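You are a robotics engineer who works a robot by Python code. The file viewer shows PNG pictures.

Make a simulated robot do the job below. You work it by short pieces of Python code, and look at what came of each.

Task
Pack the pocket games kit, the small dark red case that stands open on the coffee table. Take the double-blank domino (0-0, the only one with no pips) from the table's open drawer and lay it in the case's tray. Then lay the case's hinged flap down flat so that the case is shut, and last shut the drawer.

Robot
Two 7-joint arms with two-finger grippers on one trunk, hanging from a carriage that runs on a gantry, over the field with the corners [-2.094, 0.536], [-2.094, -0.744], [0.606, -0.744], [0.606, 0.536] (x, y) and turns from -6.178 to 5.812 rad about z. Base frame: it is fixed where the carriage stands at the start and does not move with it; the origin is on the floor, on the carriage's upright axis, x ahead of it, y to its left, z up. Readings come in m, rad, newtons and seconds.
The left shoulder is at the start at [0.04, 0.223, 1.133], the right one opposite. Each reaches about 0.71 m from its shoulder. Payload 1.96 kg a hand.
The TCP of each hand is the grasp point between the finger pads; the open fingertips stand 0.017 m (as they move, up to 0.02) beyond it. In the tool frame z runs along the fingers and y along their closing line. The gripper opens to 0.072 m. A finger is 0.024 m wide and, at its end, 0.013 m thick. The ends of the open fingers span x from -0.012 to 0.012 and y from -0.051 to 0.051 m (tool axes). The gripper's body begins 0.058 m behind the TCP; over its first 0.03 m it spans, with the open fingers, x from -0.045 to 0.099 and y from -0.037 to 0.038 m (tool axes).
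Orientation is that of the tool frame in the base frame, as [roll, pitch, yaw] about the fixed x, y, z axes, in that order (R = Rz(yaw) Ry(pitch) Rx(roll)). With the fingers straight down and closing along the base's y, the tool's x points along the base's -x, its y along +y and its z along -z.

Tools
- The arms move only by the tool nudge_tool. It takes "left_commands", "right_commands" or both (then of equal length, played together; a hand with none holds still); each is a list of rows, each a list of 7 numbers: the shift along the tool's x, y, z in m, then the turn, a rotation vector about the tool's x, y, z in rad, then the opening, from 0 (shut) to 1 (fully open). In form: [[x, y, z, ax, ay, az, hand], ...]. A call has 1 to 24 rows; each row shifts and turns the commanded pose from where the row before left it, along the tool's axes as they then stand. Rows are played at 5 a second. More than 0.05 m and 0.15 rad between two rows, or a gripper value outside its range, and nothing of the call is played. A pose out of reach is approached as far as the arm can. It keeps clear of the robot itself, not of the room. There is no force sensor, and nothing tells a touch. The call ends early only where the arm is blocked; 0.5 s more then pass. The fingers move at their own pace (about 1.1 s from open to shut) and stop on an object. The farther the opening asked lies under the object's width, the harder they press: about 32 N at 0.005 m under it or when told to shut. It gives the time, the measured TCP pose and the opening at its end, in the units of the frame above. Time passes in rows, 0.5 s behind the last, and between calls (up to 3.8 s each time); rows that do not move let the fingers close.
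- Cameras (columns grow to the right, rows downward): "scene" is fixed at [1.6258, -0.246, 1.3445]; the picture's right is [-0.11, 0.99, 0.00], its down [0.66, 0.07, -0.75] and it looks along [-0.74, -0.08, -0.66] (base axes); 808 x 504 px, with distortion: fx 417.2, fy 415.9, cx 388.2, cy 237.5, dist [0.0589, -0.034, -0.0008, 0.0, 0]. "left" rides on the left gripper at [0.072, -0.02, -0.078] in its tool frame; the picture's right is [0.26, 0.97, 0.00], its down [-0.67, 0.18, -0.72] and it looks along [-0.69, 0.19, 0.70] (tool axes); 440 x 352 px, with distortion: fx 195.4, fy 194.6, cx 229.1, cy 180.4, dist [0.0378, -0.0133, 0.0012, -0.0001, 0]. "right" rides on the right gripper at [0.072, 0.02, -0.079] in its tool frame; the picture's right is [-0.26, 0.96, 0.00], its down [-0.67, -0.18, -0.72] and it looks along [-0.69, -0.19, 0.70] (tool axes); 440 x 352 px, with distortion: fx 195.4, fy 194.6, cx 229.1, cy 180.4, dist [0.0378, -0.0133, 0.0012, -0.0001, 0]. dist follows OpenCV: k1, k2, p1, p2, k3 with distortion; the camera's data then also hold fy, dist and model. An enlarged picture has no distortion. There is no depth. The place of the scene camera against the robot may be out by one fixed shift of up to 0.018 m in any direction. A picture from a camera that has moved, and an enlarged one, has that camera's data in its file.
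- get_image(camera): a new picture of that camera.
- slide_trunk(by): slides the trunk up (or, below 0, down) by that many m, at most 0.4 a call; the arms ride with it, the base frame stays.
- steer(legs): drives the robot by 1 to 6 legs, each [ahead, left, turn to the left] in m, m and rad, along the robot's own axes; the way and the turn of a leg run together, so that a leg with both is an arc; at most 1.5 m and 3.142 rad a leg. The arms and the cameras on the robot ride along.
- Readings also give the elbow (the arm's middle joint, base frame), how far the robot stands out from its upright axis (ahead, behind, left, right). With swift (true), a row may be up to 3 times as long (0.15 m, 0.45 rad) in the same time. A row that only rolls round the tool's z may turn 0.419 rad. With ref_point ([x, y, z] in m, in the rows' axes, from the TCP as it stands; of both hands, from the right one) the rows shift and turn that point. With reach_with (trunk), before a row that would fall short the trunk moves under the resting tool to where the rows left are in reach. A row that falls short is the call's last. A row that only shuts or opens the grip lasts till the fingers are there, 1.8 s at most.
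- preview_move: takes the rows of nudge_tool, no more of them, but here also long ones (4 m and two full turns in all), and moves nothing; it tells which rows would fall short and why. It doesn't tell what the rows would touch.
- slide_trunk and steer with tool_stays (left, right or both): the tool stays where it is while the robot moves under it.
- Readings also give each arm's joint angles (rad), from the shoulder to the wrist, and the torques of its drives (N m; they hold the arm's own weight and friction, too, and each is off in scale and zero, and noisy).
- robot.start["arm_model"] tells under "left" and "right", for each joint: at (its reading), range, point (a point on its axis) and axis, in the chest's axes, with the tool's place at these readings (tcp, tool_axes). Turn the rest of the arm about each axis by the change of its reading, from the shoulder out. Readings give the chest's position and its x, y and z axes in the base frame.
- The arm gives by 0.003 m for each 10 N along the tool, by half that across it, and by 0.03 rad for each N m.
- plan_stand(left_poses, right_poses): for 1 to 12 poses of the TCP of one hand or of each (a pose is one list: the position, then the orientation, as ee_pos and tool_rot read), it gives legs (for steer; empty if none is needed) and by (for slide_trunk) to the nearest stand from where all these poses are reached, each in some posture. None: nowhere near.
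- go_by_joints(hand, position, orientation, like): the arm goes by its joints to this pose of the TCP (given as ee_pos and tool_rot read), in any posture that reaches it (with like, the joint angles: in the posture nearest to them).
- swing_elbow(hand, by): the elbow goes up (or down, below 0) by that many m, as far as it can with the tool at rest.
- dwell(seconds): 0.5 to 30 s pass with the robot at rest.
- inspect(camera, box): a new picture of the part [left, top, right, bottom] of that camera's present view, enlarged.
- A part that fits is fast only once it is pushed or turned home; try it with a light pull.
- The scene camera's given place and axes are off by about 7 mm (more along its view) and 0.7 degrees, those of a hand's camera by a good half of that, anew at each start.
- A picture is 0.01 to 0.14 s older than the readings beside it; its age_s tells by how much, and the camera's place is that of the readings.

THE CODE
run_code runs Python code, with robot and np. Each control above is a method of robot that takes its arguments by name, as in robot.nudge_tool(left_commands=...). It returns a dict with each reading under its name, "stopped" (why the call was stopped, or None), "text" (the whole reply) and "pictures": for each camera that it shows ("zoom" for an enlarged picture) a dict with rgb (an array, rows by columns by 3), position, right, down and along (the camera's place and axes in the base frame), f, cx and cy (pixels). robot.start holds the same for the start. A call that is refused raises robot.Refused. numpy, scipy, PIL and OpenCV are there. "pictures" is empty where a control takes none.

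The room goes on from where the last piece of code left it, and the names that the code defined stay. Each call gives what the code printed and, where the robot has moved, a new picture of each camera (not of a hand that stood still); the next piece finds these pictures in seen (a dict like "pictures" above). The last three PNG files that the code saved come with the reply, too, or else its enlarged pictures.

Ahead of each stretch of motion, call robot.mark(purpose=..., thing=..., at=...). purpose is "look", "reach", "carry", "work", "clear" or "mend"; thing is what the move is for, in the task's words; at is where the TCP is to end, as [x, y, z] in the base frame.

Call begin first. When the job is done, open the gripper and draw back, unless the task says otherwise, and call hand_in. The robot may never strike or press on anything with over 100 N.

Request:
begin()

```text
The code runs in /workdir/runs/start0.
time_s: 0.0
left_ee_pos: [0.3683, 0.0151, 0.9994]
left_tool_rot: [-3.14, 0.0, -3.141]
left_gripper_width: 0.0718
left_joint angles: [2.433, -0.084, 0.846, 1.681, 0.674, -0.775, 0.232]
left_joint torques: [12.28, 3.52, 3.04, -4.98, 0.16, 0.25, -0.16]
left_elbow: [0.2229, 0.1816, 1.3166]
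right_ee_pos: [0.3316, -0.2945, 0.999]
right_tool_rot: [3.141, -0.001, 3.141]
right_gripper_width: 0.0721
right_joint angles: [2.84, 0.154, -0.162, 2.152, 0.122, -0.661, -0.276]
right_joint torques: [8.8, -2.7, 0.51, -3.79, 0.01, -0.04, -0.02]
right_elbow: [0.1414, -0.2673, 1.3715]
trunk travel left (down, up): [-0.456, 0.384]
robot x, y, heading: [-0.0034, -0.0011, -0.002]
stands out: [0.413, 0.094, 0.282, 0.346]
chest position: [0.0006, -0.0001, 1.133]
chest axes: [[1.0, 0.0, 0.0], [0.0, 1.0, 0.0], [0.0, 0.0, 1.0]]
at 0 s; pictures: scene, right, left
```

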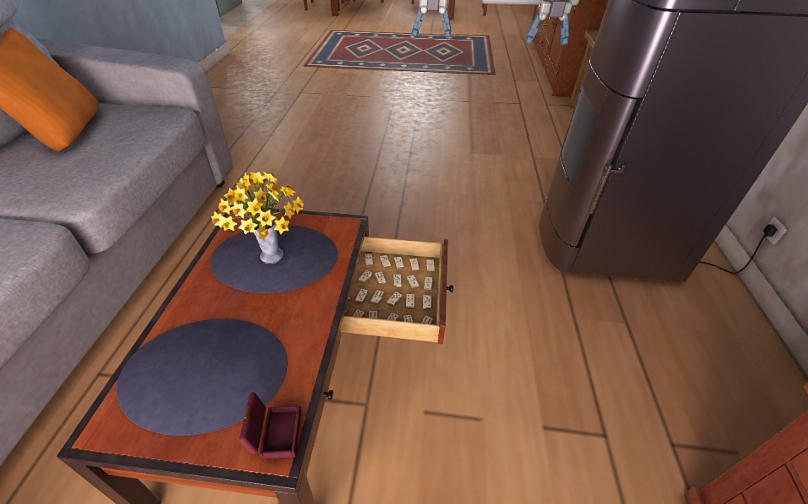

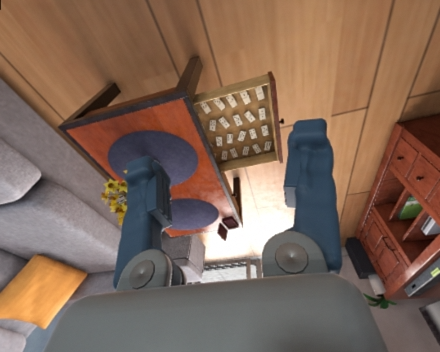

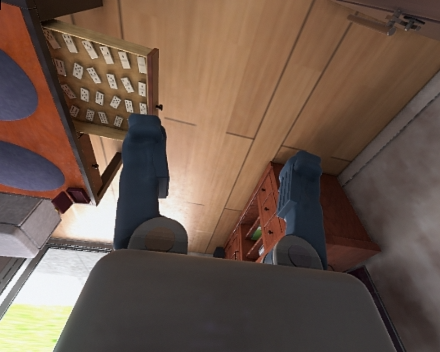

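```python
import json
print(robot.start.keys())
for k,v in robot.start.items():
    if k not in('pictures','text'): print(k, v)
for c,p in robot.start['pictures'].items():
    print(c,{k:v for k,v in p.items() if k!='rgb'})
z1=robot.inspect(camera='scene',box=[335,225,465,355])
z2=robot.inspect(camera='scene',box=[220,375,340,475])
z3=robot.inspect(camera='right',box=[190,65,295,175])
for z in (z1,z2,z3):
    print(z['text'])
    print({k:v for k,v in z['pictures']['zoom'].items() if k!='rgb'}, z['pictures']['zoom']['rgb'].shape)
```

```text
dict_keys(['stopped', 'text', 'time_s', 'left_ee_pos', 'left_tool_rot', 'left_gripper_width', 'left_joint angles', 'left_joint torques', 'left_elbow', 'right_ee_pos', 'right_tool_rot', 'right_gripper_width', 'right_joint angles', 'right_joint torques', 'right_elbow', 'trunk travel left (down, up)', 'robot x, y, heading', 'stands out', 'chest position', 'chest axes', 'pictures', 'arm_model'])
stopped None
time_s 0.0
left_ee_pos [0.3683, 0.0151, 0.9994]
left_tool_rot [-3.14, 0.0, -3.141]
left_gripper_width 0.0718
left_joint angles [2.433, -0.084, 0.846, 1.681, 0.674, -0.775, 0.232]
left_joint torques [12.28, 3.52, 3.04, -4.98, 0.16, 0.25, -0.16]
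left_elbow [0.2229, 0.1816, 1.3166]
right_ee_pos [0.3316, -0.2945, 0.999]
right_tool_rot [3.141, -0.001, 3.141]
right_gripper_width 0.0721
right_joint angles [2.84, 0.154, -0.162, 2.152, 0.122, -0.661, -0.276]
right_joint torques [8.8, -2.7, 0.51, -3.79, 0.01, -0.04, -0.02]
right_elbow [0.1414, -0.2673, 1.3715]
trunk travel left (down, up) [-0.456, 0.384]
robot x, y, heading [-0.0034, -0.0011, -0.002]
stands out [0.413, 0.094, 0.282, 0.346]
chest position [0.0006, -0.0001, 1.133]
chest axes [[1.0, 0.0, 0.0], [0.0, 1.0, 0.0], [0.0, 0.0, 1.0]]
arm_model {'left': {'at': [2.43229, -0.08378, 0.84579, 1.68005, 0.67282, -0.77458, 0.23213], 'range': [[-1.15192, 2.96706], [-0.40143, 2.56563], [-2.56563, 2.56563], [0.03491, 2.51327], [-1.46608, 1.46608], [-2.00713, 2.00713], [-3.00197, 3.00197]], 'point': [[0.04, 0.1579, 0.0], [0.04, 0.2227, 0.0], [0.0907, 0.2161, 0.0591], [0.222, 0.1802, 0.1838], [0.3206, 0.0262, 0.0892], [0.3679, 0.0151, 0.0395], [0.3679, 0.0151, -0.0155]], 'axis': [[0.0, -1.0, 0.0], [-0.7589, 0.0, 0.6513], [-0.649, 0.0837, -0.7562], [0.6041, 0.6609, -0.4453], [0.6955, -0.1644, 0.6994], [-0.23, -0.9732, -0.0001], [-0.0001, -0.0001, 1.0]], 'slides': [False, False, False, False, False, False, False], 'tcp': [0.3679, 0.0151, -0.1335], 'tool_axes': [[-1.0, -0.0001, -0.0001], [-0.0001, 1.0, 0.0001], [0.0001, 0.0001, -1.0]]}, 'right': {'at': [2.8393, 0.15289, -0.16179, 2.15269, 0.1213, -0.66113, -0.27506], 'range': [[-1.15192, 2.96706], [-0.40143, 2.56563], [-2.56563, 2.56563], [0.03491, 2.51327], [-1.46608, 1.46608], [-2.00713, 2.00713], [-3.00197, 3.00197]], 'point': [[0.04, -0.1579, 0.0], [0.04, -0.2227, 0.0], [0.063, -0.2346, 0.0738], [0.1426, -0.2668, 0.2371], [0.2901, -0.2828, 0.0943], [0.3311, -0.2944, 0.0395], [0.3311, -0.2944, -0.0155]], 'axis': [[0.0, -1.0,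 0.0], [0.9547, 0.0, -0.2977], [0.2942, -0.1523, 0.9435], [0.1985, 0.9754, 0.0955], [-0.7596, 0.2147, -0.6139], [-0.272, -0.9623, 0.0001], [-0.0001, 0.0, -1.0]], 'slides': [False, False, False, False, False, False, False], 'tcp': [0.3311, -0.2944, -0.1335], 'tool_axes': [[-1.0, 0.0004, 0.0001], [0.0004, 1.0, 0.0], [-0.0001, 0.0, -1.0]]}}
scene {'position': array([ 1.6258, -0.246 ,  1.3445]), 'right': array([-0.1126,  0.9936,  0.    ]), 'down': array([ 0.6598,  0.0747, -0.7477]), 'along': array([-0.743 , -0.0842, -0.664 ]), 'f': 417.2, 'cx': 388.2, 'cy': 237.5, 'fy': 415.9, 'dist': array([ 0.0589, -0.034 , -0.0008,  0.    ,  0.    ]), 'model': 'radial', 'age_s': 0.056}
right {'position': array([ 0.2603, -0.2759,  1.0788]), 'right': array([2.635e-01, 9.647e-01, 7.000e-04]), 'down': array([ 0.6735, -0.1845,  0.7159]), 'along': array([ 0.6907, -0.1881, -0.6982]), 'f': 195.4, 'cx': 229.1, 'cy': 180.4, 'fy': 194.6, 'dist': array([ 0.0378, -0.0133,  0.0012, -0.0001,  0.    ]), 'model': 'radial', 'age_s': 0.027}
left {'position': array([ 0.2961, -0.0049,  1.079 ]), 'right': array([-0.2613,  0.9653, -0.0014]), 'down': array([0.6753, 0.1838, 0.7143]), 'along': array([ 0.6896,  0.1856, -0.7   ]), 'f': 195.4, 'cx': 229.1, 'cy': 180.4, 'fy': 194.6, 'dist': array([ 0.0378, -0.0133,  0.0012, -0.0001,  0.    ]), 'model': 'radial', 'age_s': 0.04}
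3.90 times; it has an f, cx and cy of its own
{'position': array([ 1.6258, -0.246 ,  1.3445]), 'right': array([-0.1126,  0.9936,  0.    ]), 'down': array([ 0.6598,  0.0747, -0.7477]), 'along': array([-0.743 , -0.0842, -0.664 ]), 'f': 1625.7, 'cx': 358.2, 'cy': 48.9, 'age_s': 0.056} (507, 808, 3)
5.14 times; it has an f, cx and cy of its own
{'position': array([ 1.6258, -0.246 ,  1.3445]), 'right': array([-0.1126,  0.9936,  0.    ]), 'down': array([ 0.6598,  0.0747, -0.7477]), 'along': array([-0.743 , -0.0842, -0.664 ]), 'f': 2143.0, 'cx': 952.5, 'cy': -700.0, 'age_s': 0.056} (507, 808, 3)
3.21 times; it has an f, cx and cy of its own
{'position': array([ 0.2603, -0.2759,  1.0788]), 'right': array([2.635e-01, 9.647e-01, 7.000e-04]), 'down': array([ 0.6735, -0.1845,  0.7159]), 'along': array([ 0.6907, -0.1881, -0.6982]), 'f': 626.8, 'cx': 177.3, 'cy': 368.2, 'age_s': 0.027} (351, 440, 3)
at 0 s; pictures: 002_zoom.png, 003_zoom.png, 004_zoom.png
```

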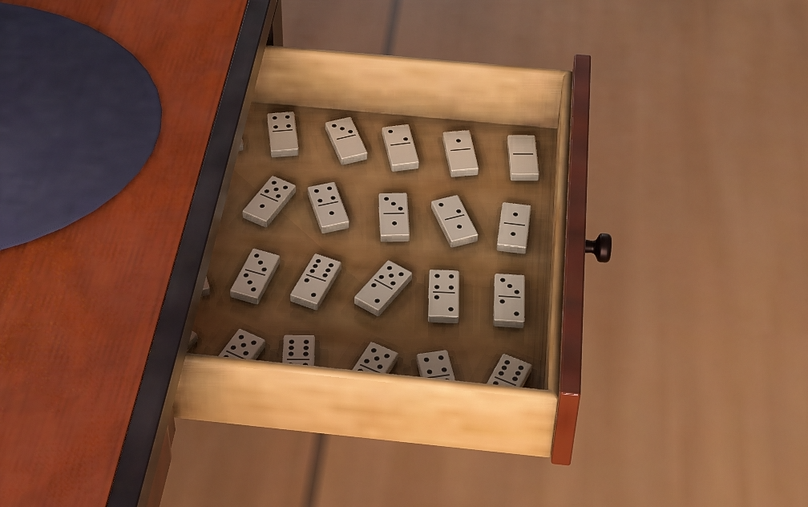

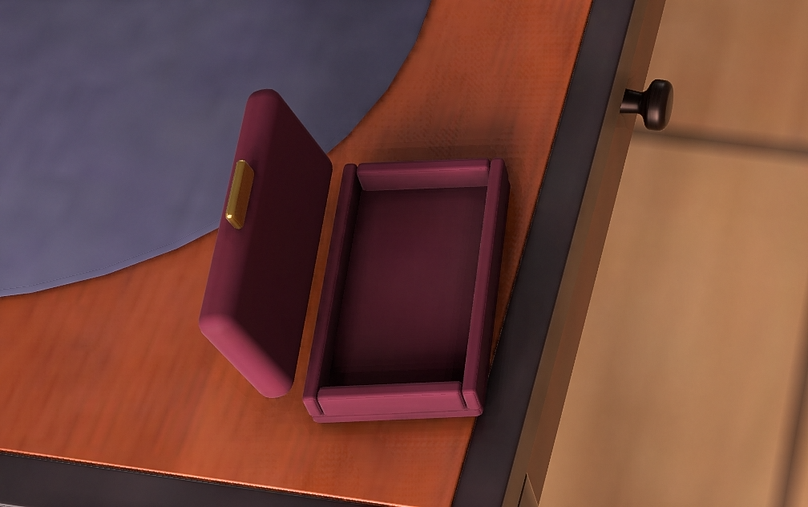

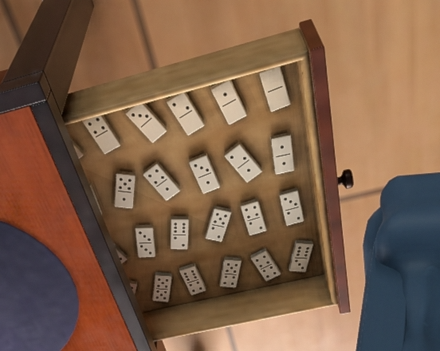

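```python
import cv2
from PIL import Image
def ray(p,u,v):
    if 'dist' in p and p.get('dist') is not None:
        K=np.array([[p['f'],0,p['cx']],[0,p.get('fy',p['f']),p['cy']],[0,0,1]])
        x,y=cv2.undistortPoints(np.array([[[u,v]]],float),K,np.array(p['dist'],float))[0,0]
    else:
        x=(u-p['cx'])/p['f']; y=(v-p['cy'])/p['f']
    d=np.array(p['along'])+x*np.array(p['right'])+y*np.array(p['down'])
    return np.array(p['position'],float), d/np.linalg.norm(d)
def tri(*obs):
    A=np.zeros((3,3));b=np.zeros(3);rs=[]
    for p,u,v in obs:
        o,d=ray(p,u,v);M=np.eye(3)-np.outer(d,d);A+=M;b+=M@o;rs.append((o,M))
    X=np.linalg.solve(A,b)
    return X,[round(float(np.linalg.norm(M@(X-o))),4) for o,M in rs]
def onz(p,u,v,z):
    o,d=ray(p,u,v);return o+d*(z-o[2])/d[2]
def proj(p,X):
    d=np.array(X,float)-np.array(p['position']);z=d@np.array(p['along']);x=d@np.array(p['right'])/z;y=d@np.array(p['down'])/z
    if p.get('dist') is not None:
        k1,k2,p1,p2,k3=p['dist'];r2=x*x+y*y;s=1+k1*r2+k2*r2*r2+k3*r2**3
        x,y=x*s+2*p1*x*y+p2*(r2+2*x*x),y*s+p1*(r2+2*y*y)+2*p2*x*y
    return np.array([p['cx']+p['f']*x,p['cy']+p.get('fy',p['f'])*y])
np.set_printoptions(precision=4,suppress=True)
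Z1,Z2,Z3=[z['pictures']['zoom'] for z in (z1,z2,z3)]
def zoom(c,box): return robot.inspect(camera=c,box=box)['pictures']['zoom']
Z4=zoom('left',[40,10,170,145])
Z5=zoom('right',[195,195,255,255])
Z6=zoom('left',[40,165,110,225])
```

```text
at 0 s; pictures: 005_zoom.png, 006_zoom.png, 007_zoom.png
```

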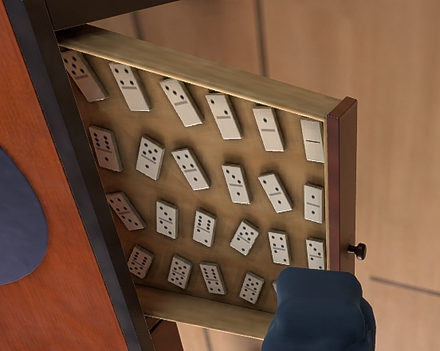

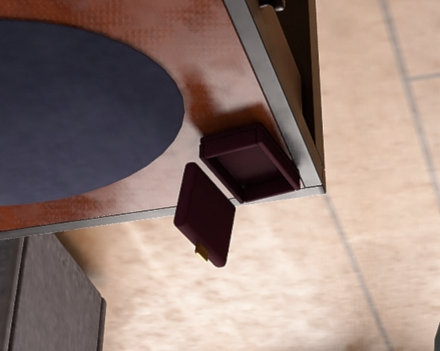

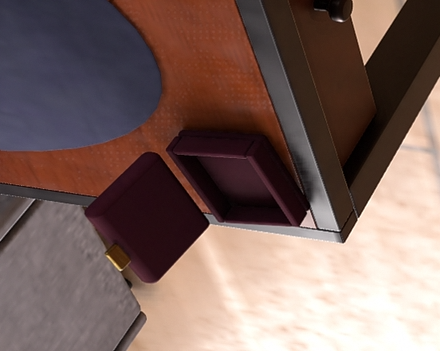

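```python
pts={
'blank':[(Z1,523,156),(Z3,275,89),(Z4,313,140)],
'1-0':[(Z1,461,151),(Z3,229,101),(Z4,268,129)],
'1-1':[(Z1,514,226),(Z3,282,153),(Z4,314,202)],
'3-1':[(Z1,394,215),(Z3,204,173),(Z4,235,184)],
'6-1':[(Z1,315,280),(Z3,179,232),(Z4,204,227)],
'knob':[(Z1,604,247),(Z3,348,179),(Z4,361,251)],
'front top near':[(Z1,583,55),(Z3,306,23),(Z4,349,99)],
'front top far':[(Z1,569,394),(Z3,344,311)],
'latch':[(Z2,238,193),(Z5,202,254),(Z6,118,258)],
'case c1 (far,+y) top':[(Z2,478,402),(Z5,299,188),(Z6,302,224)],
'case c2 (far,-y) top':[(Z2,305,400),(Z5,241,202),(Z6,219,220)],
'case c3 (near,-y) top':[(Z2,345,166),(Z5,200,155),(Z6,167,151)],
'case c4 (near,+y) top':[(Z2,503,161),(Z5,259,140),(Z6,248,157)],
}
for k,o in pts.items():
    print(k,tri(*o), tri(*o[1:]) if len(o)>2 else '')
```

```text
blank (array([ 0.5845, -0.2339,  0.3049]), [0.0195, 0.0092, 0.0128]) (array([ 0.578 , -0.2421,  0.3188]), [0.0046, 0.0046])
1-0 (array([ 0.5846, -0.29  ,  0.3064]), [0.0201, 0.0093, 0.0123]) (array([ 0.579 , -0.298 ,  0.3183]), [0.0034, 0.0034])
1-1 (array([ 0.6692, -0.2376,  0.3034]), [0.0187, 0.0094, 0.0118]) (array([ 0.6632, -0.2458,  0.3136]), [0.0047, 0.0047])
3-1 (array([ 0.669 , -0.342 ,  0.3073]), [0.0198, 0.0093, 0.0119]) (array([ 0.6625, -0.3491,  0.3192]), [0.0033, 0.0033])
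6-1 (array([ 0.7482, -0.3985,  0.3063]), [0.0179, 0.0096, 0.0106]) (array([ 0.7427, -0.4049,  0.3152]), [0.0043, 0.0043])
knob (array([ 0.7121, -0.1628,  0.3324]), [0.0178, 0.008, 0.0125]) (array([ 0.7025, -0.1712,  0.3471]), [0.0047, 0.0047])
front top near (array([ 0.5057, -0.185 ,  0.3554]), [0.0182, 0.0172, 0.003]) (array([ 0.5184, -0.1973,  0.3138]), [0.0036, 0.0036])
front top far (array([ 0.9021, -0.1863,  0.379 ]), [0.0113, 0.0113]) 
latch (array([ 1.2571, -0.5848,  0.5195]), [0.0131, 0.0106, 0.0074]) (array([ 1.2533, -0.5895,  0.5238]), [0.0063, 0.0063])
case c1 (far,+y) top (array([ 1.2947, -0.4909,  0.4385]), [0.0149, 0.0115, 0.0087]) (array([ 1.2931, -0.4978,  0.441 ]), [0.0069, 0.0069])
case c2 (far,-y) top (array([ 1.3024, -0.5582,  0.4411]), [0.0134, 0.0096, 0.0087]) (array([ 1.2901, -0.5599,  0.4505]), [0.0061, 0.0061])
case c3 (near,-y) top (array([ 1.2058, -0.5736,  0.4417]), [0.0134, 0.0088, 0.0072]) (array([ 1.2009, -0.5779,  0.447 ]), [0.0044, 0.0044])
case c4 (near,+y) top (array([ 1.1956, -0.5081,  0.442 ]), [0.016, 0.0096, 0.0084]) (array([ 1.1908, -0.5142,  0.4471]), [0.0041, 0.0041])
at 0 s; pictures: none, as the robot has not moved
```

```python
Z7=zoom('scene',[395,0,475,50])
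Z8=zoom('scene',[510,0,590,50])
Z9=zoom('scene',[395,230,465,280])
```

```text
at 0 s; pictures: 008_zoom.png, 009_zoom.png, 010_zoom.png
```

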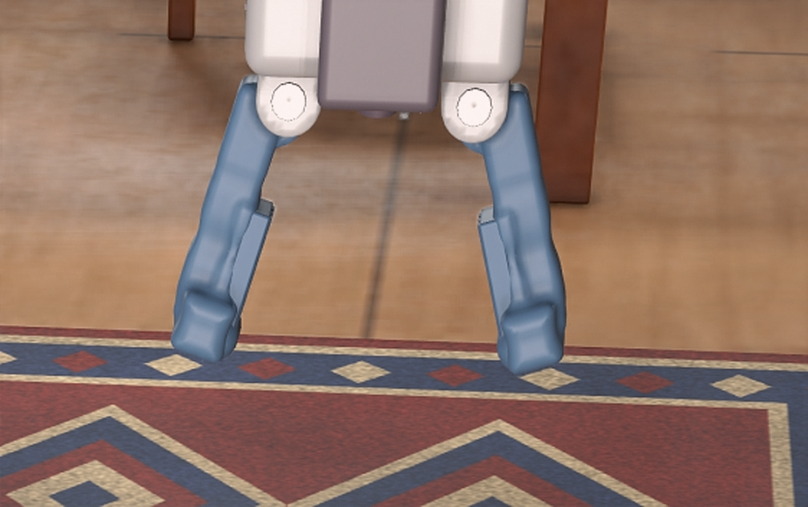

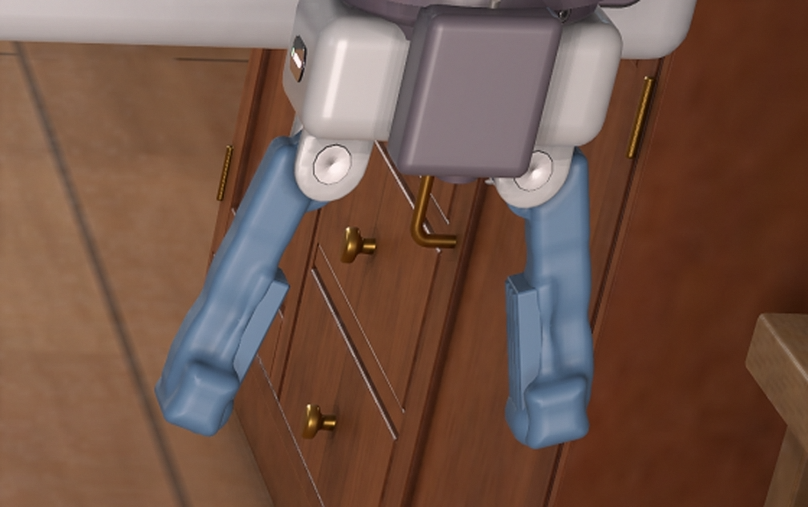

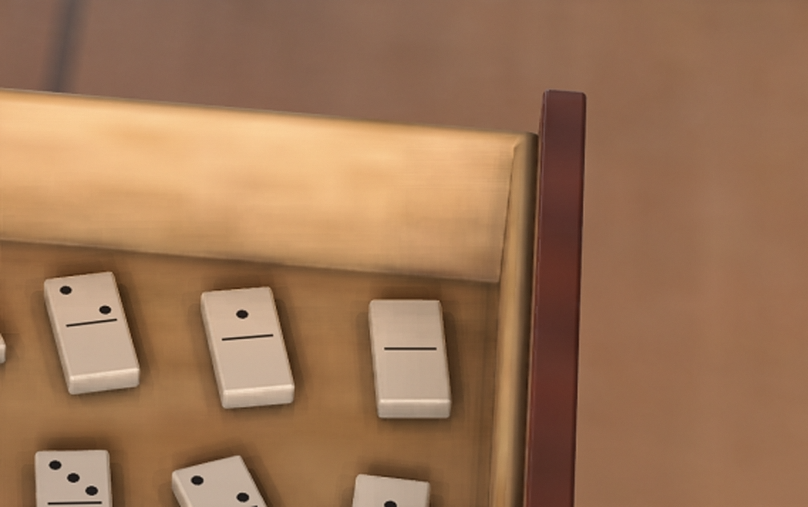

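```python
from scipy.spatial.transform import Rotation as Rot
def Rm(rpy): return Rot.from_euler('xyz',rpy).as_matrix()
def onx(p,u,v,x):
    o,d=ray(p,u,v);return o+d*(x-o[0])/d[0]
print(Z7['f'],Z8['f'])
S=robot.start
for nm,Z,h,pp in (('right',Z7,'right',{'pivL':(289,101),'pivR':(474,105),'tipL':(203,345),'tipR':(530,358),'tipLin':(236,345),'tipRin':(499,358),'tipLout':(172,342),'tipRout':(563,358),'padLtop':(273,208),'padRtop':(479,215),'padLbot':(243,312),'padRbot':(498,315),'outLmid':(203,210),'outRmid':(549,220),'outLtop':(243,80),'outRtop':(527,88),'bodyL':(246,60),'bodyR':(524,65)}),
                  ('left',Z8,'left',{'pivL':(333,164),'pivR':(533,170),'tipL':(195,415),'tipR':(552,428)})):
    t=np.array(S[h+'_ee_pos'])
    for k,(u,v) in pp.items():
        print(nm,k,onx(Z,u,v,t[0]+0.012)-t)
Z10=zoom('right',[90,100,370,310])
Z11=zoom('left',[90,100,370,310])
```

```text
4264.3 4282.4
right pivL [0.012  0.0008 0.0435]
right pivR [0.012  0.0507 0.0439]
right tipL [ 0.012  -0.0199 -0.0192]
right tipR [ 0.012   0.0717 -0.0196]
right tipLin [ 0.012  -0.0106 -0.0189]
right tipRin [ 0.012   0.0631 -0.0199]
right tipLout [ 0.012  -0.0287 -0.0187]
right tipRout [ 0.012   0.0808 -0.0193]
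right padLtop [ 0.012  -0.0021  0.0168]
right padRtop [0.012  0.0544 0.0166]
right padLbot [ 0.012  -0.0091 -0.0102]
right padRbot [ 0.012   0.0618 -0.0087]
right outLmid [ 0.012  -0.0214  0.0157]
right outRmid [0.012  0.0736 0.0159]
right outLtop [ 0.012  -0.0119  0.0483]
right outRtop [0.012  0.0646 0.0484]
right bodyL [ 0.012  -0.0114  0.0532]
right bodyR [0.012  0.0633 0.0539]
left pivL [0.012  0.0021 0.0428]
left pivR [0.012  0.0522 0.0428]
left tipL [ 0.012  -0.0194 -0.0192]
left tipR [ 0.012   0.0736 -0.0193]
at 0 s; pictures: 011_zoom.png, 012_zoom.png
```

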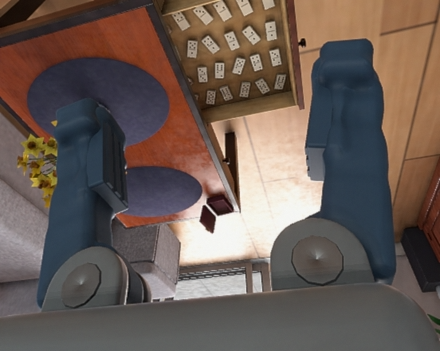

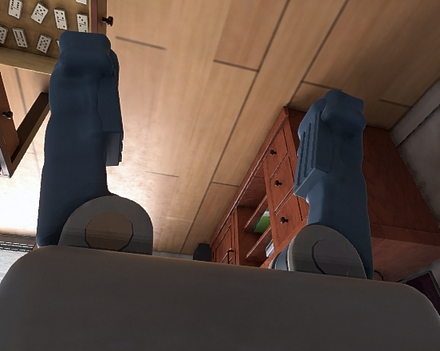

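```python
Z12=zoom('right',[235,65,295,113])
Z13=zoom('left',[110,35,170,83])
Z14=zoom('scene',[190,160,400,300])
```

```text
at 0 s; pictures: 013_zoom.png, 014_zoom.png, 015_zoom.png
```

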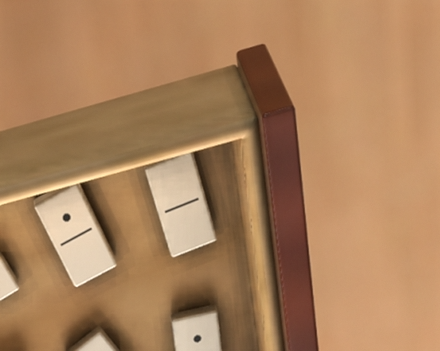

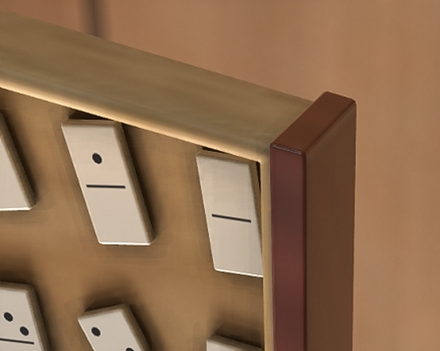

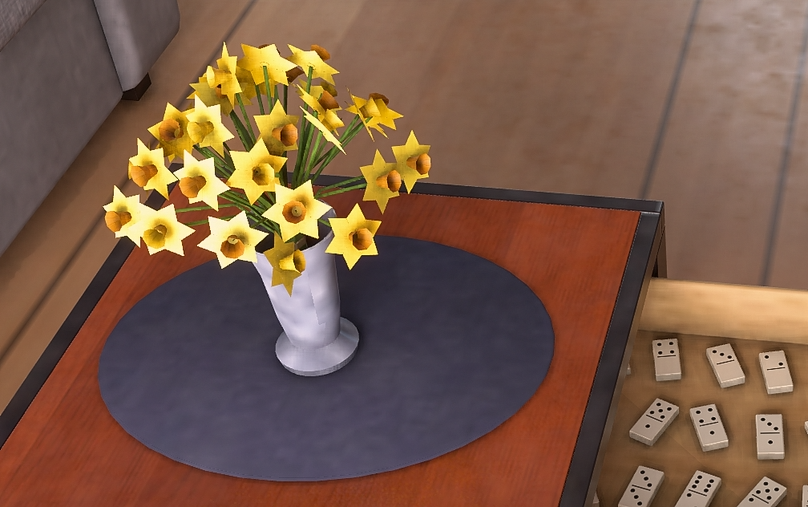

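```python
from scipy.optimize import least_squares
def tag(p,c): p['cam']=c; return p
for p in (Z1,Z2,Z7,Z8,Z9,Z14): tag(p,'scene')
for p in (Z3,Z5,Z10,Z12): tag(p,'right')
for p in (Z4,Z6,Z11,Z13): tag(p,'left')
P0={c:tag(dict(S['pictures'][c]),c) for c in ('scene','left','right')}
def corr(p,e):
    q=dict(p);B=np.array([p['right'],p['down'],p['along']],float).T
    B2=B@Rot.from_rotvec(e[3:]).as_matrix()
    q['position']=np.array(p['position'])+B@e[:3]
    q['right'],q['down'],q['along']=B2.T
    return q
OBS={
'blank':[(Z9,410,349),(Z12,182,206),(Z13,231.5,217.5)],
'1-0':[(Z9,247.5,337.5),(Z12,76.5,237),(Z13,105.5,186.5)],
'1-0pip':[(Z9,242,314),(Z12,66.5,217.5),(Z13,96.5,158)],
'1-1':[(Z1,514,225.5),(Z3,282,153),(Z4,314,202)],
'3-1':[(Z1,394,214),(Z3,204,173),(Z4,235,184)],
'6-1':[(Z1,315,279),(Z3,179,232),(Z4,204,227)],
'knob':[(Z1,604,247),(Z3,348,179),(Z4,361,251)],
'ftn_out':[(Z9,586,93),(Z12,295,108),(Z13,304,152)],
'ftn_in':[(Z9,544,91),(Z12,262,115),(Z13,271,145)],
'fbn_out':[(Z12,266,45),(Z13,356,101)],
'wallcorner_in':[(Z9,516,146),(Z12,247,137)],
'front top far':[(Z1,569,394),(Z3,344,311)],
'latch':[(Z2,238,193),(Z5,202,254),(Z6,118,258)],
'c1':[(Z2,478,402),(Z5,299,188),(Z6,302,224)],
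'c2':[(Z2,305,400),(Z5,241,202),(Z6,219,220)],
'c3':[(Z2,345,166),(Z5,200,155),(Z6,167,151)],
'c4':[(Z2,503,161),(Z5,259,140),(Z6,248,157)],
'tabcorner_near':[(Z14,663,202),(Z3,45,82)],
'tabinner_near':[(Z14,640,212),(Z3,29,107)],
}
SIG={'scene':[.011,.011,.013,.007,.007,.007],'left':[.003]*3+[.004]*3,'right':[.003]*3+[.004]*3}
cams=['scene','left','right']
def BA(OBS,extra=None,sigpx=None):
    names=list(OBS)
    X0=np.concatenate([np.zeros(18)]+[tri(*OBS[n])[0] for n in names])
    def res(x):
        E={c:x[6*i:6*i+6] for i,c in enumerate(cams)}
        Pt={n:x[18+3*i:21+3*i] for i,n in enumerate(names)}
        r=[E[c]/np.array(SIG[c]) for c in cams]
        for n in names:
            s=4. if n in('latch','c1','c2','c3','c4') else (2. if n in('knob','front top far','tabcorner_near','tabinner_near','wallcorner_in') else 1.)
            for p,u,v in OBS[n]:
                r.append((proj(corr(p,E[p['cam']]),Pt[n])-[u,v])/s)
        if extra: r+=extra(E,Pt)
        return np.concatenate([np.atleast_1d(a) for a in r])
    o=least_squares(res,X0,loss='soft_l1',f_scale=2)
    x=o.x
    return {c:x[6*i:6*i+6] for i,c in enumerate(cams)},{n:x[18+3*i:21+3*i] for i,n in enumerate(names)},o
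def extra(E,Pt):
    r=[]
    zs=[Pt[n][2] for n in('blank','1-0','1-0pip','1-1','3-1','6-1')]
    r.append((np.array(zs)-np.mean(zs))/0.0005)
    for Z,h,uv in((Z7,'right',((203+530)/2,(345+358)/2)),(Z8,'left',((195+552)/2,(415+428)/2))):
        X=np.array(S[h+'_ee_pos'])+[0.010,0,-0.0145]
        r.append((proj(corr(Z,E['scene']),X)-uv)/np.array([3,10]))
    return r
E,Pt,o=BA(OBS,extra)
print(o.cost);print(E)
for n in Pt: print(n,Pt[n],[np.round(proj(corr(p,E[p['cam']]),Pt[n])-[u,v],1).tolist() for p,u,v in OBS[n]])
```

```text
16.76108227943395
{'scene': array([-0.0094, -0.0095,  0.0013, -0.0011, -0.0125, -0.0016]), 'left': array([ 0.0008,  0.0019, -0.0005, -0.0065, -0.0011,  0.0006]), 'right': array([-0.0005, -0.0008,  0.    ,  0.0014,  0.0001, -0.001 ])}
blank [ 0.5846 -0.2429  0.3106] [[0.3, 0.1], [-0.4, -0.4], [-0.3, 0.3]]
1-0 [ 0.586  -0.2992  0.3109] [[-0.4, 0.4], [0.1, -0.3], [0.3, -0.1]]
1-0pip [ 0.5746 -0.3021  0.3108] [[-0.5, 0.3], [0.4, -0.3], [0.3, -0.1]]
1-1 [ 0.6689 -0.2464  0.3101] [[0.4, -1.6], [0.4, 0.7], [-0.9, 1.0]]
3-1 [ 0.6694 -0.3507  0.3105] [[-0.5, -0.4], [0.3, 0.6], [0.8, -0.3]]
6-1 [ 0.7493 -0.4073  0.3103] [[0.5, -0.5], [-0.1, 0.6], [-0.6, 0.5]]
knob [ 0.7107 -0.1717  0.3374] [[0.5, -0.0], [-0.8, -0.1], [-0.1, 0.3]]
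ftn_out [ 0.5245 -0.1899  0.3815] [[-0.4, -0.3], [-0.7, -0.8], [0.6, 1.1]]
ftn_in [ 0.5248 -0.2039  0.3809] [[0.4, 0.4], [1.0, 1.1], [-0.7, -1.4]]
fbn_out [ 0.5246 -0.1897  0.2948] [[0.0, 0.1], [0.0, -0.1]]
wallcorner_in [ 0.5376 -0.2116  0.3662] [[1.4, -0.0], [-2.0, 0.3]]
front top far [ 0.8952 -0.1992  0.3821] [[0.3, -0.0], [-0.5, 0.1]]
latch [ 1.2591 -0.5918  0.5236] [[0.9, 0.6], [-0.4, -1.2], [-1.8, 1.1]]
c1 [ 1.2954 -0.4966  0.4427] [[-0.7, -0.2], [1.7, -1.8], [-0.3, 0.9]]
c2 [ 1.3041 -0.5652  0.4453] [[0.4, 0.1], [-1.2, -0.4], [-0.0, 0.7]]
c3 [ 1.208  -0.5811  0.4458] [[1.2, 0.7], [-0.8, 1.3], [-1.2, -0.8]]
c4 [ 1.1971 -0.5143  0.446 ] [[-1.7, -0.8], [1.6, 0.9], [2.2, -1.1]]
tabcorner_near [ 0.4706 -0.4772  0.4153] [[1.8, 0.5], [-1.8, 0.6]]
tabinner_near [ 0.4894 -0.5     0.4167] [[-1.2, -0.4], [1.3, -0.5]]
at 0 s; pictures: none, as the robot has not moved
```

```python
C=lambda p: corr(p,E[p['cam']])
zt=0.3106
print('domino top corners');D=[onz(C(Z9),u,v,zt) for u,v in((370,299),(440,300),(451,401),(377,400))]
for d in D: print(d)
print(np.linalg.norm(D[1]-D[0]),np.linalg.norm(D[2]-D[1]),np.degrees(np.arctan2(*(D[2]+D[3]-D[0]-D[1])[[1,0]])))
print('bottom edge',onx(C(Z9),414,418,(D[2][0]+D[3][0])/2))
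print('floor corner',[onz(C(Z9),497,283,z) for z in(0.30,0.302)])
print('wall top', onz(C(Z9),516,146,0.3662),onz(C(Z9),538,135,0.3662), onz(C(Z9),0,89,0.3662))
print('1-0 corners',[onz(C(Z9),u,v,zt) for u,v in((201,292),(270,287),(294,386),(221,392))])
print('drawer inner far',onz(C(Z1),547,391,0.3662),onz(C(Z1),190,355,0.3662))
print('front',onz(C(Z1),579,394,0.3815),onz(C(Z1),559,393,0.3815))
Sc=C(P0['scene'])
for uv in((367,216),(299,490),(58,457),(341,318)): print('table',onz(Sc,*uv,0.416))
print('vase base',onz(C(Z14),317,347,0.42))
for uv in((425,160),(370,110),(320,50),(355,240),(120,215),(225,50)): print('flower', onz(C(Z14),*uv,0.65))
print('case rim',[onz(C(Z2),u,v,0.445) for u,v in((343,165),(504,159),(479,404),(303,401))])
print('case rim inner',[onz(C(Z2),u,v,0.445) for u,v in((358,170),(489,166),(463,382),(320,387))])
print('case bottom',[onz(C(Z2),u,v,0.416) for u,v in((314,422),(482,415))])
Z15=zoom('scene',[230,385,310,465])
a=Z15['rgb'].astype(float); Image.fromarray((255*(a/255)**0.55).astype(np.uint8)).save('case_b.png')
for nm,Z in(('r',Z5),('l',Z6)):
    a=Z['rgb'].astype(float); Image.fromarray((255*(a/255)**0.5).astype(np.uint8)).resize((880,702),Image.BICUBIC).save(f'case_{nm}.png')
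```

```text
domino top corners
[ 0.5615 -0.258   0.3106]
[ 0.5592 -0.2337  0.3106]
[ 0.6077 -0.2279  0.3106]
[ 0.6102 -0.253   0.3106]
0.024430427085554776 0.0488910864533623 6.364985080861286
bottom edge [ 0.609  -0.2399  0.3021]
floor corner [array([ 0.5375, -0.2138,  0.3   ]), array([ 0.5395, -0.2139,  0.302 ])]
wall top [ 0.5375 -0.2122  0.3662] [ 0.531  -0.2048  0.3662] [ 0.5287 -0.3921  0.3662]
1-0 corners [array([ 0.5649, -0.317 ,  0.3106]), array([ 0.5596, -0.2932,  0.3106]), array([ 0.6068, -0.2816,  0.3106]), array([ 0.6126, -0.3061,  0.3106])]
drawer inner far [ 0.8824 -0.2146  0.3662] [ 0.881  -0.4823  0.3662]
front [ 0.8938 -0.1922  0.3815] [ 0.8946 -0.2065  0.3815]
table [ 0.4715 -0.4816  0.416 ]
table [ 1.3495 -0.4749  0.416 ]
table [ 1.3465 -0.9933  0.416 ]
table [ 0.9264 -0.4803  0.416 ]
vase base [ 0.7137 -0.7502  0.42  ]
flower [ 0.7283 -0.6134  0.65  ]
flower [ 0.6687 -0.6757  0.65  ]
flower [ 0.5884 -0.7445  0.65  ]
flower [ 0.8271 -0.6373  0.65  ]
flower [ 0.8193 -0.819   0.65  ]
flower [ 0.5975 -0.8248  0.65  ]
case rim [array([ 1.207, -0.583,  0.445]), array([ 1.1959, -0.5136,  0.445 ]), array([ 1.2969, -0.4951,  0.445 ]), array([ 1.3044, -0.5661,  0.445 ])]
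case rim inner [array([ 1.2084, -0.5757,  0.445 ]), array([ 1.1998, -0.5193,  0.445 ]), array([ 1.2894, -0.504 ,  0.445 ]), array([ 1.2983, -0.5612,  0.445 ])]
case bottom [array([ 1.3017, -0.5686,  0.416 ]), array([ 1.2907, -0.5003,  0.416 ])]
at 0 s; pictures: case_b.png, case_r.png, case_l.png
```

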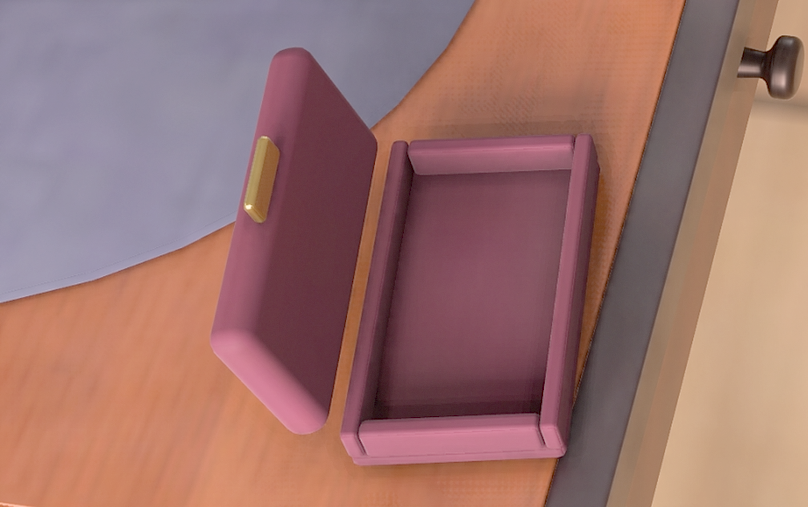

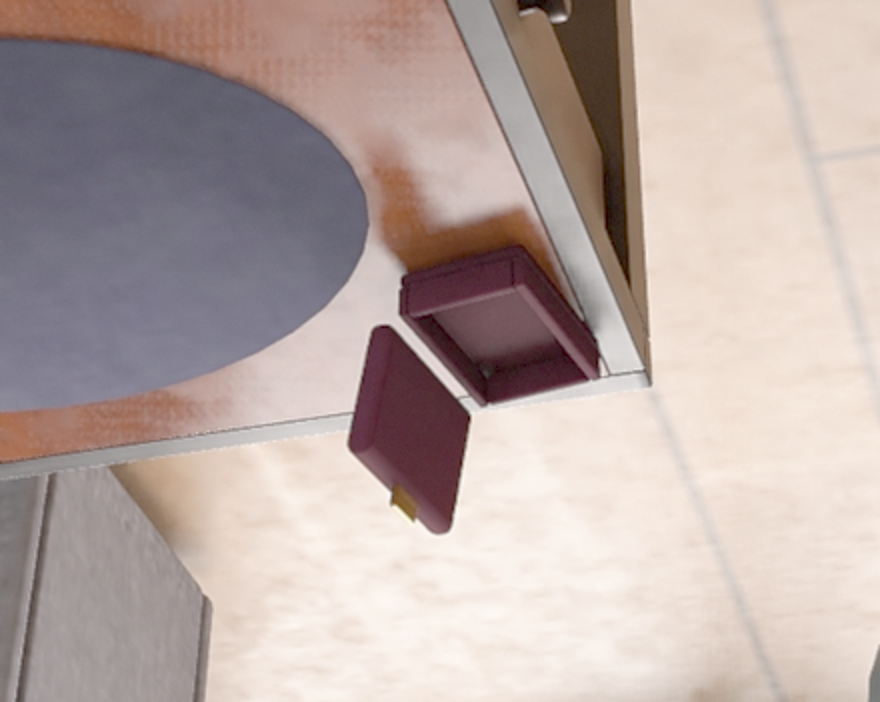

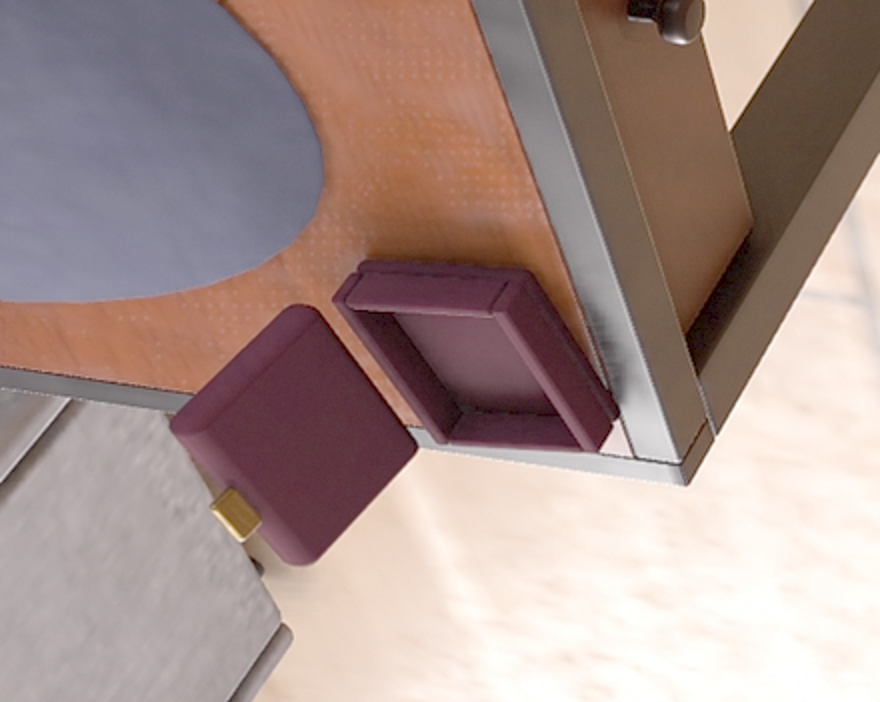

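```python
tag(Z15,'scene')
for uv in((563,275),(686,281),(541,240),(552,268)): print('stove',onz(Sc,*uv,0.0))
for uv in((687,492),(808,390)): print('cabinet',onz(Sc,*uv,0.0))
# flap inner face corners
fl={'top near':[(C(Z15),300,52),(C(Z5),362/2,447/2),(C(Z6),183/2,437/2)],
'top far':[(C(Z15),240,342),(C(Z5),447/2,531/2),(C(Z6),312/2,563/2)],
'bot near':[(C(Z15),377,140),(C(Z5),392/2,326/2),(C(Z6),315/2,308/2)],
'bot far':[(C(Z15),326,420),(C(Z5),470/2,418/2),(C(Z6),417/2,442/2)]}
for k,o in fl.items(): print(k,tri(*o))
print('floor near edge',tri((C(Z15),413,176),(C(Z15),413,176.01),(C(Z15),413.01,176))[1], onx(C(Z15),413,176,1.2084), onx(C(Z15),566,170,1.1998))
def ori(yaw_cam,lean=0):
    # tool x (camera side) points to yaw_cam; lean>0 tips the hand's top towards the camera side
    x=np.array([np.cos(yaw_cam),np.sin(yaw_cam),0]);z=np.array([0,0,-1.]);y=np.cross(z,x)
    return np.column_stack([x,y,z])@Rot.from_rotvec([0,-lean,0]).as_matrix()
def rpy(R): return Rot.from_matrix(R).as_euler('xyz').tolist()
d=np.radians
print(ori(d(96.4),d(10)))
pick=[0.585,-0.243,0.322]+rpy(ori(d(96.4),d(-5)))
place=[1.25,-0.535,0.442]+rpy(ori(d(100),d(-5)))
behind=[1.262,-0.63,0.52]+rpy(ori(d(100),d(0)))
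for nm,ps in(('pick',[pick]),('place',[place,behind]),('both',[pick,place,behind])):
    r=robot.plan_stand(left_poses=ps);print(nm,'L',r['text'])
    r=robot.plan_stand(right_poses=ps);print(nm,'R',r['text'])
```

```text
stove [0.2723 0.3363 0.    ]
stove [0.2468 0.8388 0.    ]
stove [0.0486 0.2761 0.    ]
stove [0.2342 0.2965 0.    ]
cabinet [1.0972 0.5215 0.    ]
cabinet [0.7225 1.0467 0.    ]
top near (array([ 1.2128, -0.5985,  0.5164]), [0.0008, 0.0008, 0.0011])
top far (array([ 1.3055, -0.5823,  0.5141]), [0.0007, 0.0012, 0.0016])
bot near (array([ 1.2096, -0.5854,  0.451 ]), [0.0006, 0.0012, 0.0012])
bot far (array([ 1.3018, -0.5705,  0.4516]), [0.0002, 0.0027, 0.0028])
floor near edge [0.0, 0.0, 0.0] [ 1.2084 -0.5787  0.424 ] [ 1.1998 -0.5253  0.424 ]
[[-0.1098  0.9938  0.0194]
 [ 0.9787  0.1115 -0.1726]
 [-0.1736  0.     -0.9848]]
pick L legs: [[0.3, -0.225, 0.0]]
by: -0.4
pick R legs: [[0.225, 0.0, 0.0]]
by: -0.4
place L legs: [[0.6059, -0.525, 0.0], [0.0, 0.0, -1.571]]
by: -0.4
place R legs: [[0.6059, -0.45, 0.0], [0.0, 0.0, 1.047]]
by: -0.4
both L legs: [[0.6059, -0.45, 0.0], [0.0, 0.0, -1.571]]
by: -0.4
both R legs: [[0.6059, -0.375, 0.0], [0.0, 0.0, 1.047]]
by: -0.4
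at 0 s; pictures: scene
```

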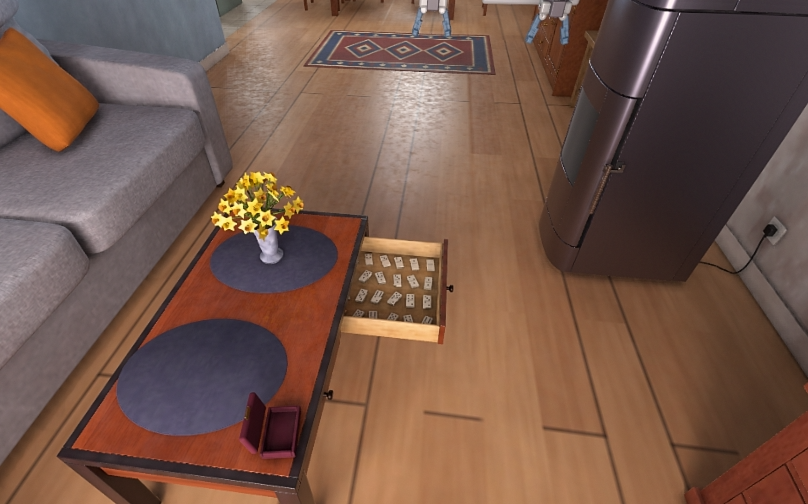

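```python
from scipy.spatial.transform import Slerp
from scipy.interpolate import CubicSpline, PchipInterpolator
def state(r):
    global ST
    ST=r
    return np.array(r['left_ee_pos']),Rm(r['left_tool_rot'])
def rows_from(p0,R0,poses):
    rows=[];p=np.array(p0,float);R=R0
    for q,Q,g in poses:
        rows.append((R.T@(np.array(q)-p)).tolist()+Rot.from_matrix(R.T@Q).as_rotvec().tolist()+[float(np.clip(g,0,1))])
        p=np.array(q,float);R=Q
    return rows
def path(p0,R0,g0,wps,n=None,vmax=0.042,wmax=0.12,ease=(1,1)):
    # smooth path through waypoints (pos,R,g), eased at both ends
    P=np.array([p0]+[w[0] for w in wps],float);Rs=Rot.from_matrix([R0]+[w[1] for w in wps]);G=[g0]+[w[2] for w in wps]
    seg=[max(np.linalg.norm(P[i+1]-P[i])/vmax,(Rs[i].inv()*Rs[i+1]).magnitude()/wmax,0.05) for i in range(len(wps))]
    T=np.r_[0,np.cumsum(seg)]
    f=PchipInterpolator(T,P) if len(P)>2 else (lambda t:P[0]+(P[1]-P[0])*t/T[-1])
    sl=Slerp(T,Rs)
    if n is None: n=int(np.ceil(T[-1]+1.0*ease[0]+1.0*ease[1]))
    w=np.array([min(1,(i+.8)/2.6 if ease[0] else 1,(n-i-.2)/2.6 if ease[1] else 1) for i in range(n)])
    ts=np.minimum(np.cumsum(w)/w.sum()*T[-1],T[-1])
    return [(f(t),sl(t).as_matrix(),float(np.interp(t,T,G))) for t in ts]
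def chk(rows):
    a=np.array(rows);print('rows',len(a),'max step',np.linalg.norm(a[:,:3],axis=1).max().round(4),'max turn',np.linalg.norm(a[:,3:6],axis=1).max().round(3))
p0,R0=state(S)
# emulate: robot frame at heading -90 and trunk 0.38 lower
def toR(X,c,R=None):
    Rz=Rot.from_euler('z',np.pi/2).as_matrix()
    return Rz@(np.array(X)-[c[0],c[1],0])+[0,0,0.38],(Rz@R if R is not None else None)
c1=(0.22,-0.08);c2=(0.604,-0.36)
seq=[toR([0.585,-0.243,0.44],c1,ori(d(96.4))),toR([0.585,-0.243,0.322],c1,ori(d(96.4),d(-4))),toR([0.585,-0.243,0.50],c1,ori(d(96.4),d(-4))),
     toR([1.25,-0.53,0.58],c2,ori(d(100),d(-4))),toR([1.25,-0.53,0.442],c2,ori(d(100),d(-4))),toR([1.25,-0.53,0.56],c2,ori(d(100))),
     toR([1.265,-0.635,0.56],c2,ori(d(100))),toR([1.265,-0.635,0.52],c2,ori(d(100))),toR([1.25,-0.53,0.475],c2,ori(d(100)))]
rows=rows_from(p0,R0,[(a,b,1) for a,b in seq])
print(robot.preview_move(left_commands=rows)['text'])
for z in(1.0,): print('stove top edge',onx(Sc,678,12,0.27),onx(Sc,808,21,0.26))
print('knob2',tri((C(Z15),787,67),(C(Z6),340,8)))
```

```text
left hand would fall short: row 1, 3 (row 1: joint 4 at its end (1 is at the shoulder); short by 0.183 m and 0.035 rad; another posture of the arm reaches the last pose; with reach_with the robot looks for a place from which the rows are in reach)
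stove top edge [0.27   0.3597 1.034 ] [0.26   0.6995 1.0192]
knob2 (array([ 1.1106, -0.4739,  0.3409]), [0.0001, 0.0001])
at 0 s; pictures: scene
```

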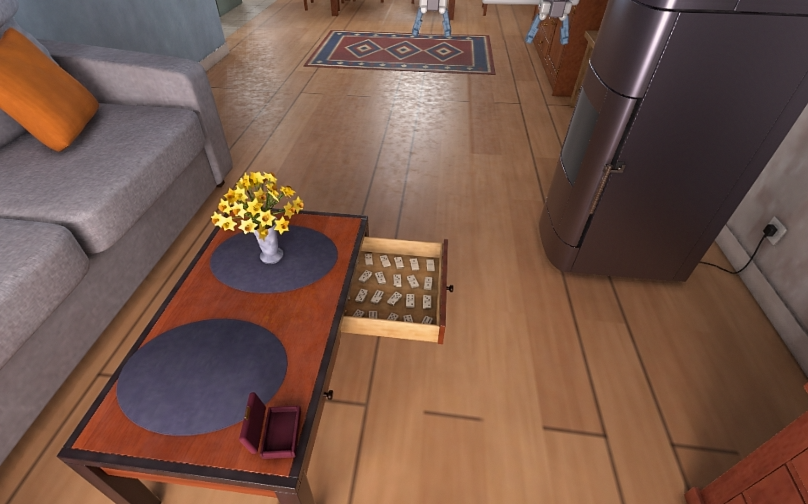

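```python
def toR(X,c,R=None):
    Rz=Rot.from_euler('z',-c[2]).as_matrix()
    return Rz@(np.array(X)-[c[0],c[1],0])+[0,0,0.38],(Rz@R if R is not None else None)
c1=(0.21,-0.05,d(-70));c2=(0.604,-0.36,d(-90))
seq=[toR([0.585,-0.243,0.44],c1,ori(d(96.4))),toR([0.585,-0.243,0.322],c1,ori(d(96.4),d(-4))),toR([0.585,-0.243,0.47],c1,ori(d(96.4),d(-4))),
     toR([1.06,-0.64,0.57],c2,ori(d(90),d(-4))),
     toR([1.25,-0.53,0.58],c2,ori(d(100),d(-4))),toR([1.25,-0.53,0.442],c2,ori(d(100),d(-4))),toR([1.25,-0.53,0.56],c2,ori(d(100))),
     toR([1.265,-0.635,0.56],c2,ori(d(100))),toR([1.265,-0.635,0.52],c2,ori(d(100))),toR([1.25,-0.53,0.475],c2,ori(d(100)))]
for s in seq: print(s[0])
rows=rows_from(p0,R0,[(a,b,1) for a,b in seq])
r=robot.preview_move(left_commands=rows);print(r['text'])
```

```text
[0.3096 0.2864 0.82  ]
[0.3096 0.2864 0.702 ]
[0.3096 0.2864 0.85  ]
[0.28  0.456 0.95 ]
[0.17  0.646 0.96 ]
[0.17  0.646 0.822]
[0.17  0.646 0.94 ]
[0.275 0.661 0.94 ]
[0.275 0.661 0.9  ]
[0.17  0.646 0.855]
every row is in reach
at 0 s; pictures: scene
```

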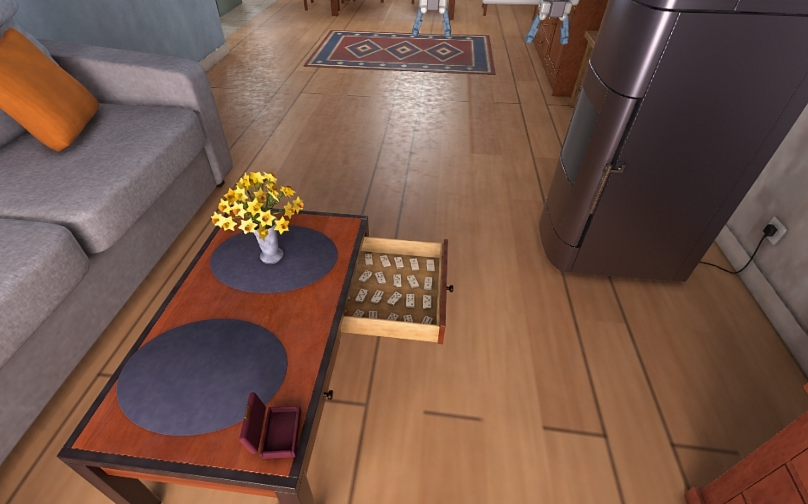

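```python
def leg(cur,tgt):
    th=tgt[2]-cur[2];D=np.array(tgt[:2])-np.array(cur[:2])
    a=-(cur[2]+th/2);v=np.array([[np.cos(a),-np.sin(a)],[np.sin(a),np.cos(a)]])@D
    if abs(th)>1e-4: v*=th/(2*np.sin(th/2))
    return [float(v[0]),float(v[1]),float(th)]
robot.mark(purpose='reach',thing='double-blank domino',at=[0.585,-0.243,0.322])
L=leg(S['robot x, y, heading'],c1);print(L)
r=robot.steer(legs=[L]);print(r['text'])
if r['stopped'] is None and abs(r['robot x, y, heading'][0]-c1[0])<0.05 and abs(r['robot x, y, heading'][1]-c1[1])<0.05:
    r=robot.slide_trunk(by=-0.38);print(r['text'])
```

```text
[0.21590987476110043, 0.08789564340203306, -1.2197304763960306]
time_s: 3.6
left_ee_pos: [0.3565, -0.3859, 0.9994]
left_tool_rot: [-3.141, -0.001, 1.928]
left_gripper_width: 0.0718
left_joint angles: [2.433, -0.084, 0.846, 1.681, 0.672, -0.775, 0.232]
left_joint torques: [12.48, 3.79, 3.11, -5.0, 0.19, 0.2, -0.18]
left_elbow: [0.4614, -0.1914, 1.3163]
right_ee_pos: [0.0525, -0.4596, 1.0001]
right_tool_rot: [3.141, 0.0, 1.93]
right_gripper_width: 0.0721
right_joint angles: [2.84, 0.154, -0.162, 2.152, 0.122, -0.661, -0.276]
right_joint torques: [8.76, -2.99, 0.59, -3.75, 0.01, -0.08, -0.02]
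right_elbow: [0.011, -0.2724, 1.3719]
trunk travel left (down, up): [-0.457, 0.383]
robot x, y, heading: [0.2101, -0.0444, -1.215]
stands out: [0.413, 0.094, 0.282, 0.346]
chest position: [0.2139, -0.0466, 1.1329]
chest axes: [[0.3499, -0.9368, 0.0001], [0.9368, 0.3499, -0.0001], [0.0, 0.0002, 1.0]]
time_s: 8.7
left_ee_pos: [0.3557, -0.3866, 0.6189]
left_tool_rot: [-3.141, -0.001, 1.928]
left_gripper_width: 0.0718
left_joint angles: [2.435, -0.084, 0.843, 1.681, 0.668, -0.777, 0.234]
left_joint torques: [12.61, 3.3, 2.76, -5.01, 0.05, 0.23, -0.15]
left_elbow: [0.4595, -0.195, 0.9375]
right_ee_pos: [0.0535, -0.4594, 0.6209]
right_tool_rot: [3.141, 0.0, 1.929]
right_gripper_width: 0.0721
right_joint angles: [2.841, 0.152, -0.161, 2.152, 0.122, -0.665, -0.274]
right_joint torques: [8.94, -3.14, 0.6, -4.02, 0.04, -0.06, -0.04]
right_elbow: [0.0116, -0.2733, 0.9884]
trunk travel left (down, up): [-0.077, 0.763]
robot x, y, heading: [0.2103, -0.0445, -1.215]
stands out: [0.413, 0.094, 0.282, 0.346]
chest position: [0.2131, -0.0471, 0.7532]
chest axes: [[0.3496, -0.9369, 0.0], [0.9369, 0.3496, 0.0], [0.0, 0.0, 1.0]]
at 9 s; pictures: scene, right, left
```

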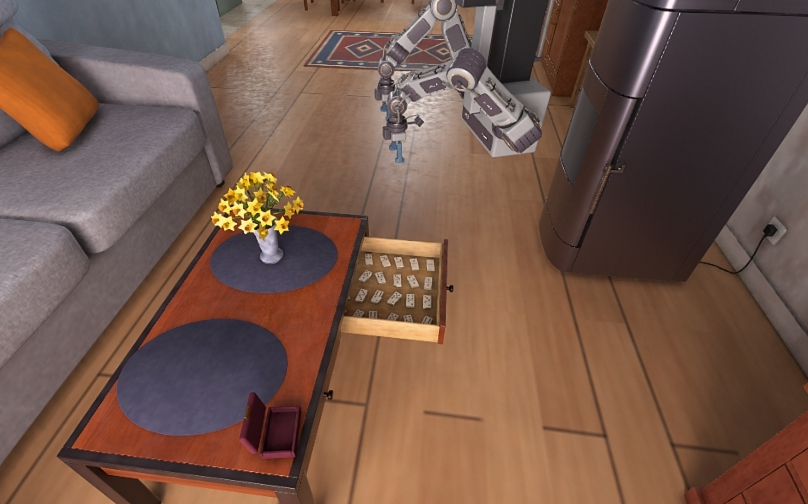

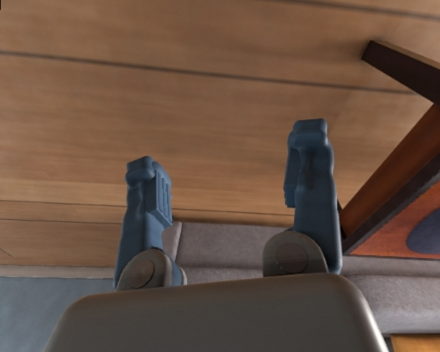

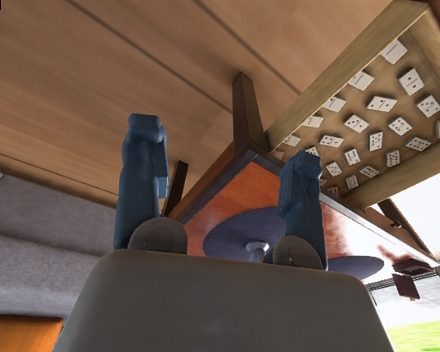

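```python
pA,RA=state(r)
Z16=tag(zoom('scene',[365,90,445,170]),'scene')
Z17=tag(zoom('left',[330,20,440,110]),'left')
im=Z16['rgb'].copy()
cz=C(Z16)
def draw(im,p,pts,col,closed=False):
    uv=np.array([proj(p,x) for x in pts]);cv2.polylines(im,[np.round(uv*16).astype(np.int32)],closed,col,1,cv2.LINE_AA,4)
T=lambda v:pA+RA@np.array(v)
draw(im,cz,[T([-.045,0,-.058]),T([.099,0,-.058]),T([.099,0,-.088]),T([-.045,0,-.088])],(0,255,0),True)
draw(im,cz,[T([-.012,.045,.017]),T([.012,.045,.017]),T([.012,-.045,.017]),T([-.012,-.045,.017])],(255,255,0),True)
draw(im,cz,[T([0,0,0]),T([0,0,-.1])],(255,0,0))
Image.fromarray(im).save('prof.png');Image.fromarray(Z17['rgb']).save('z17.png')
```

```text
at 9 s; pictures: prof.png, z17.png
```

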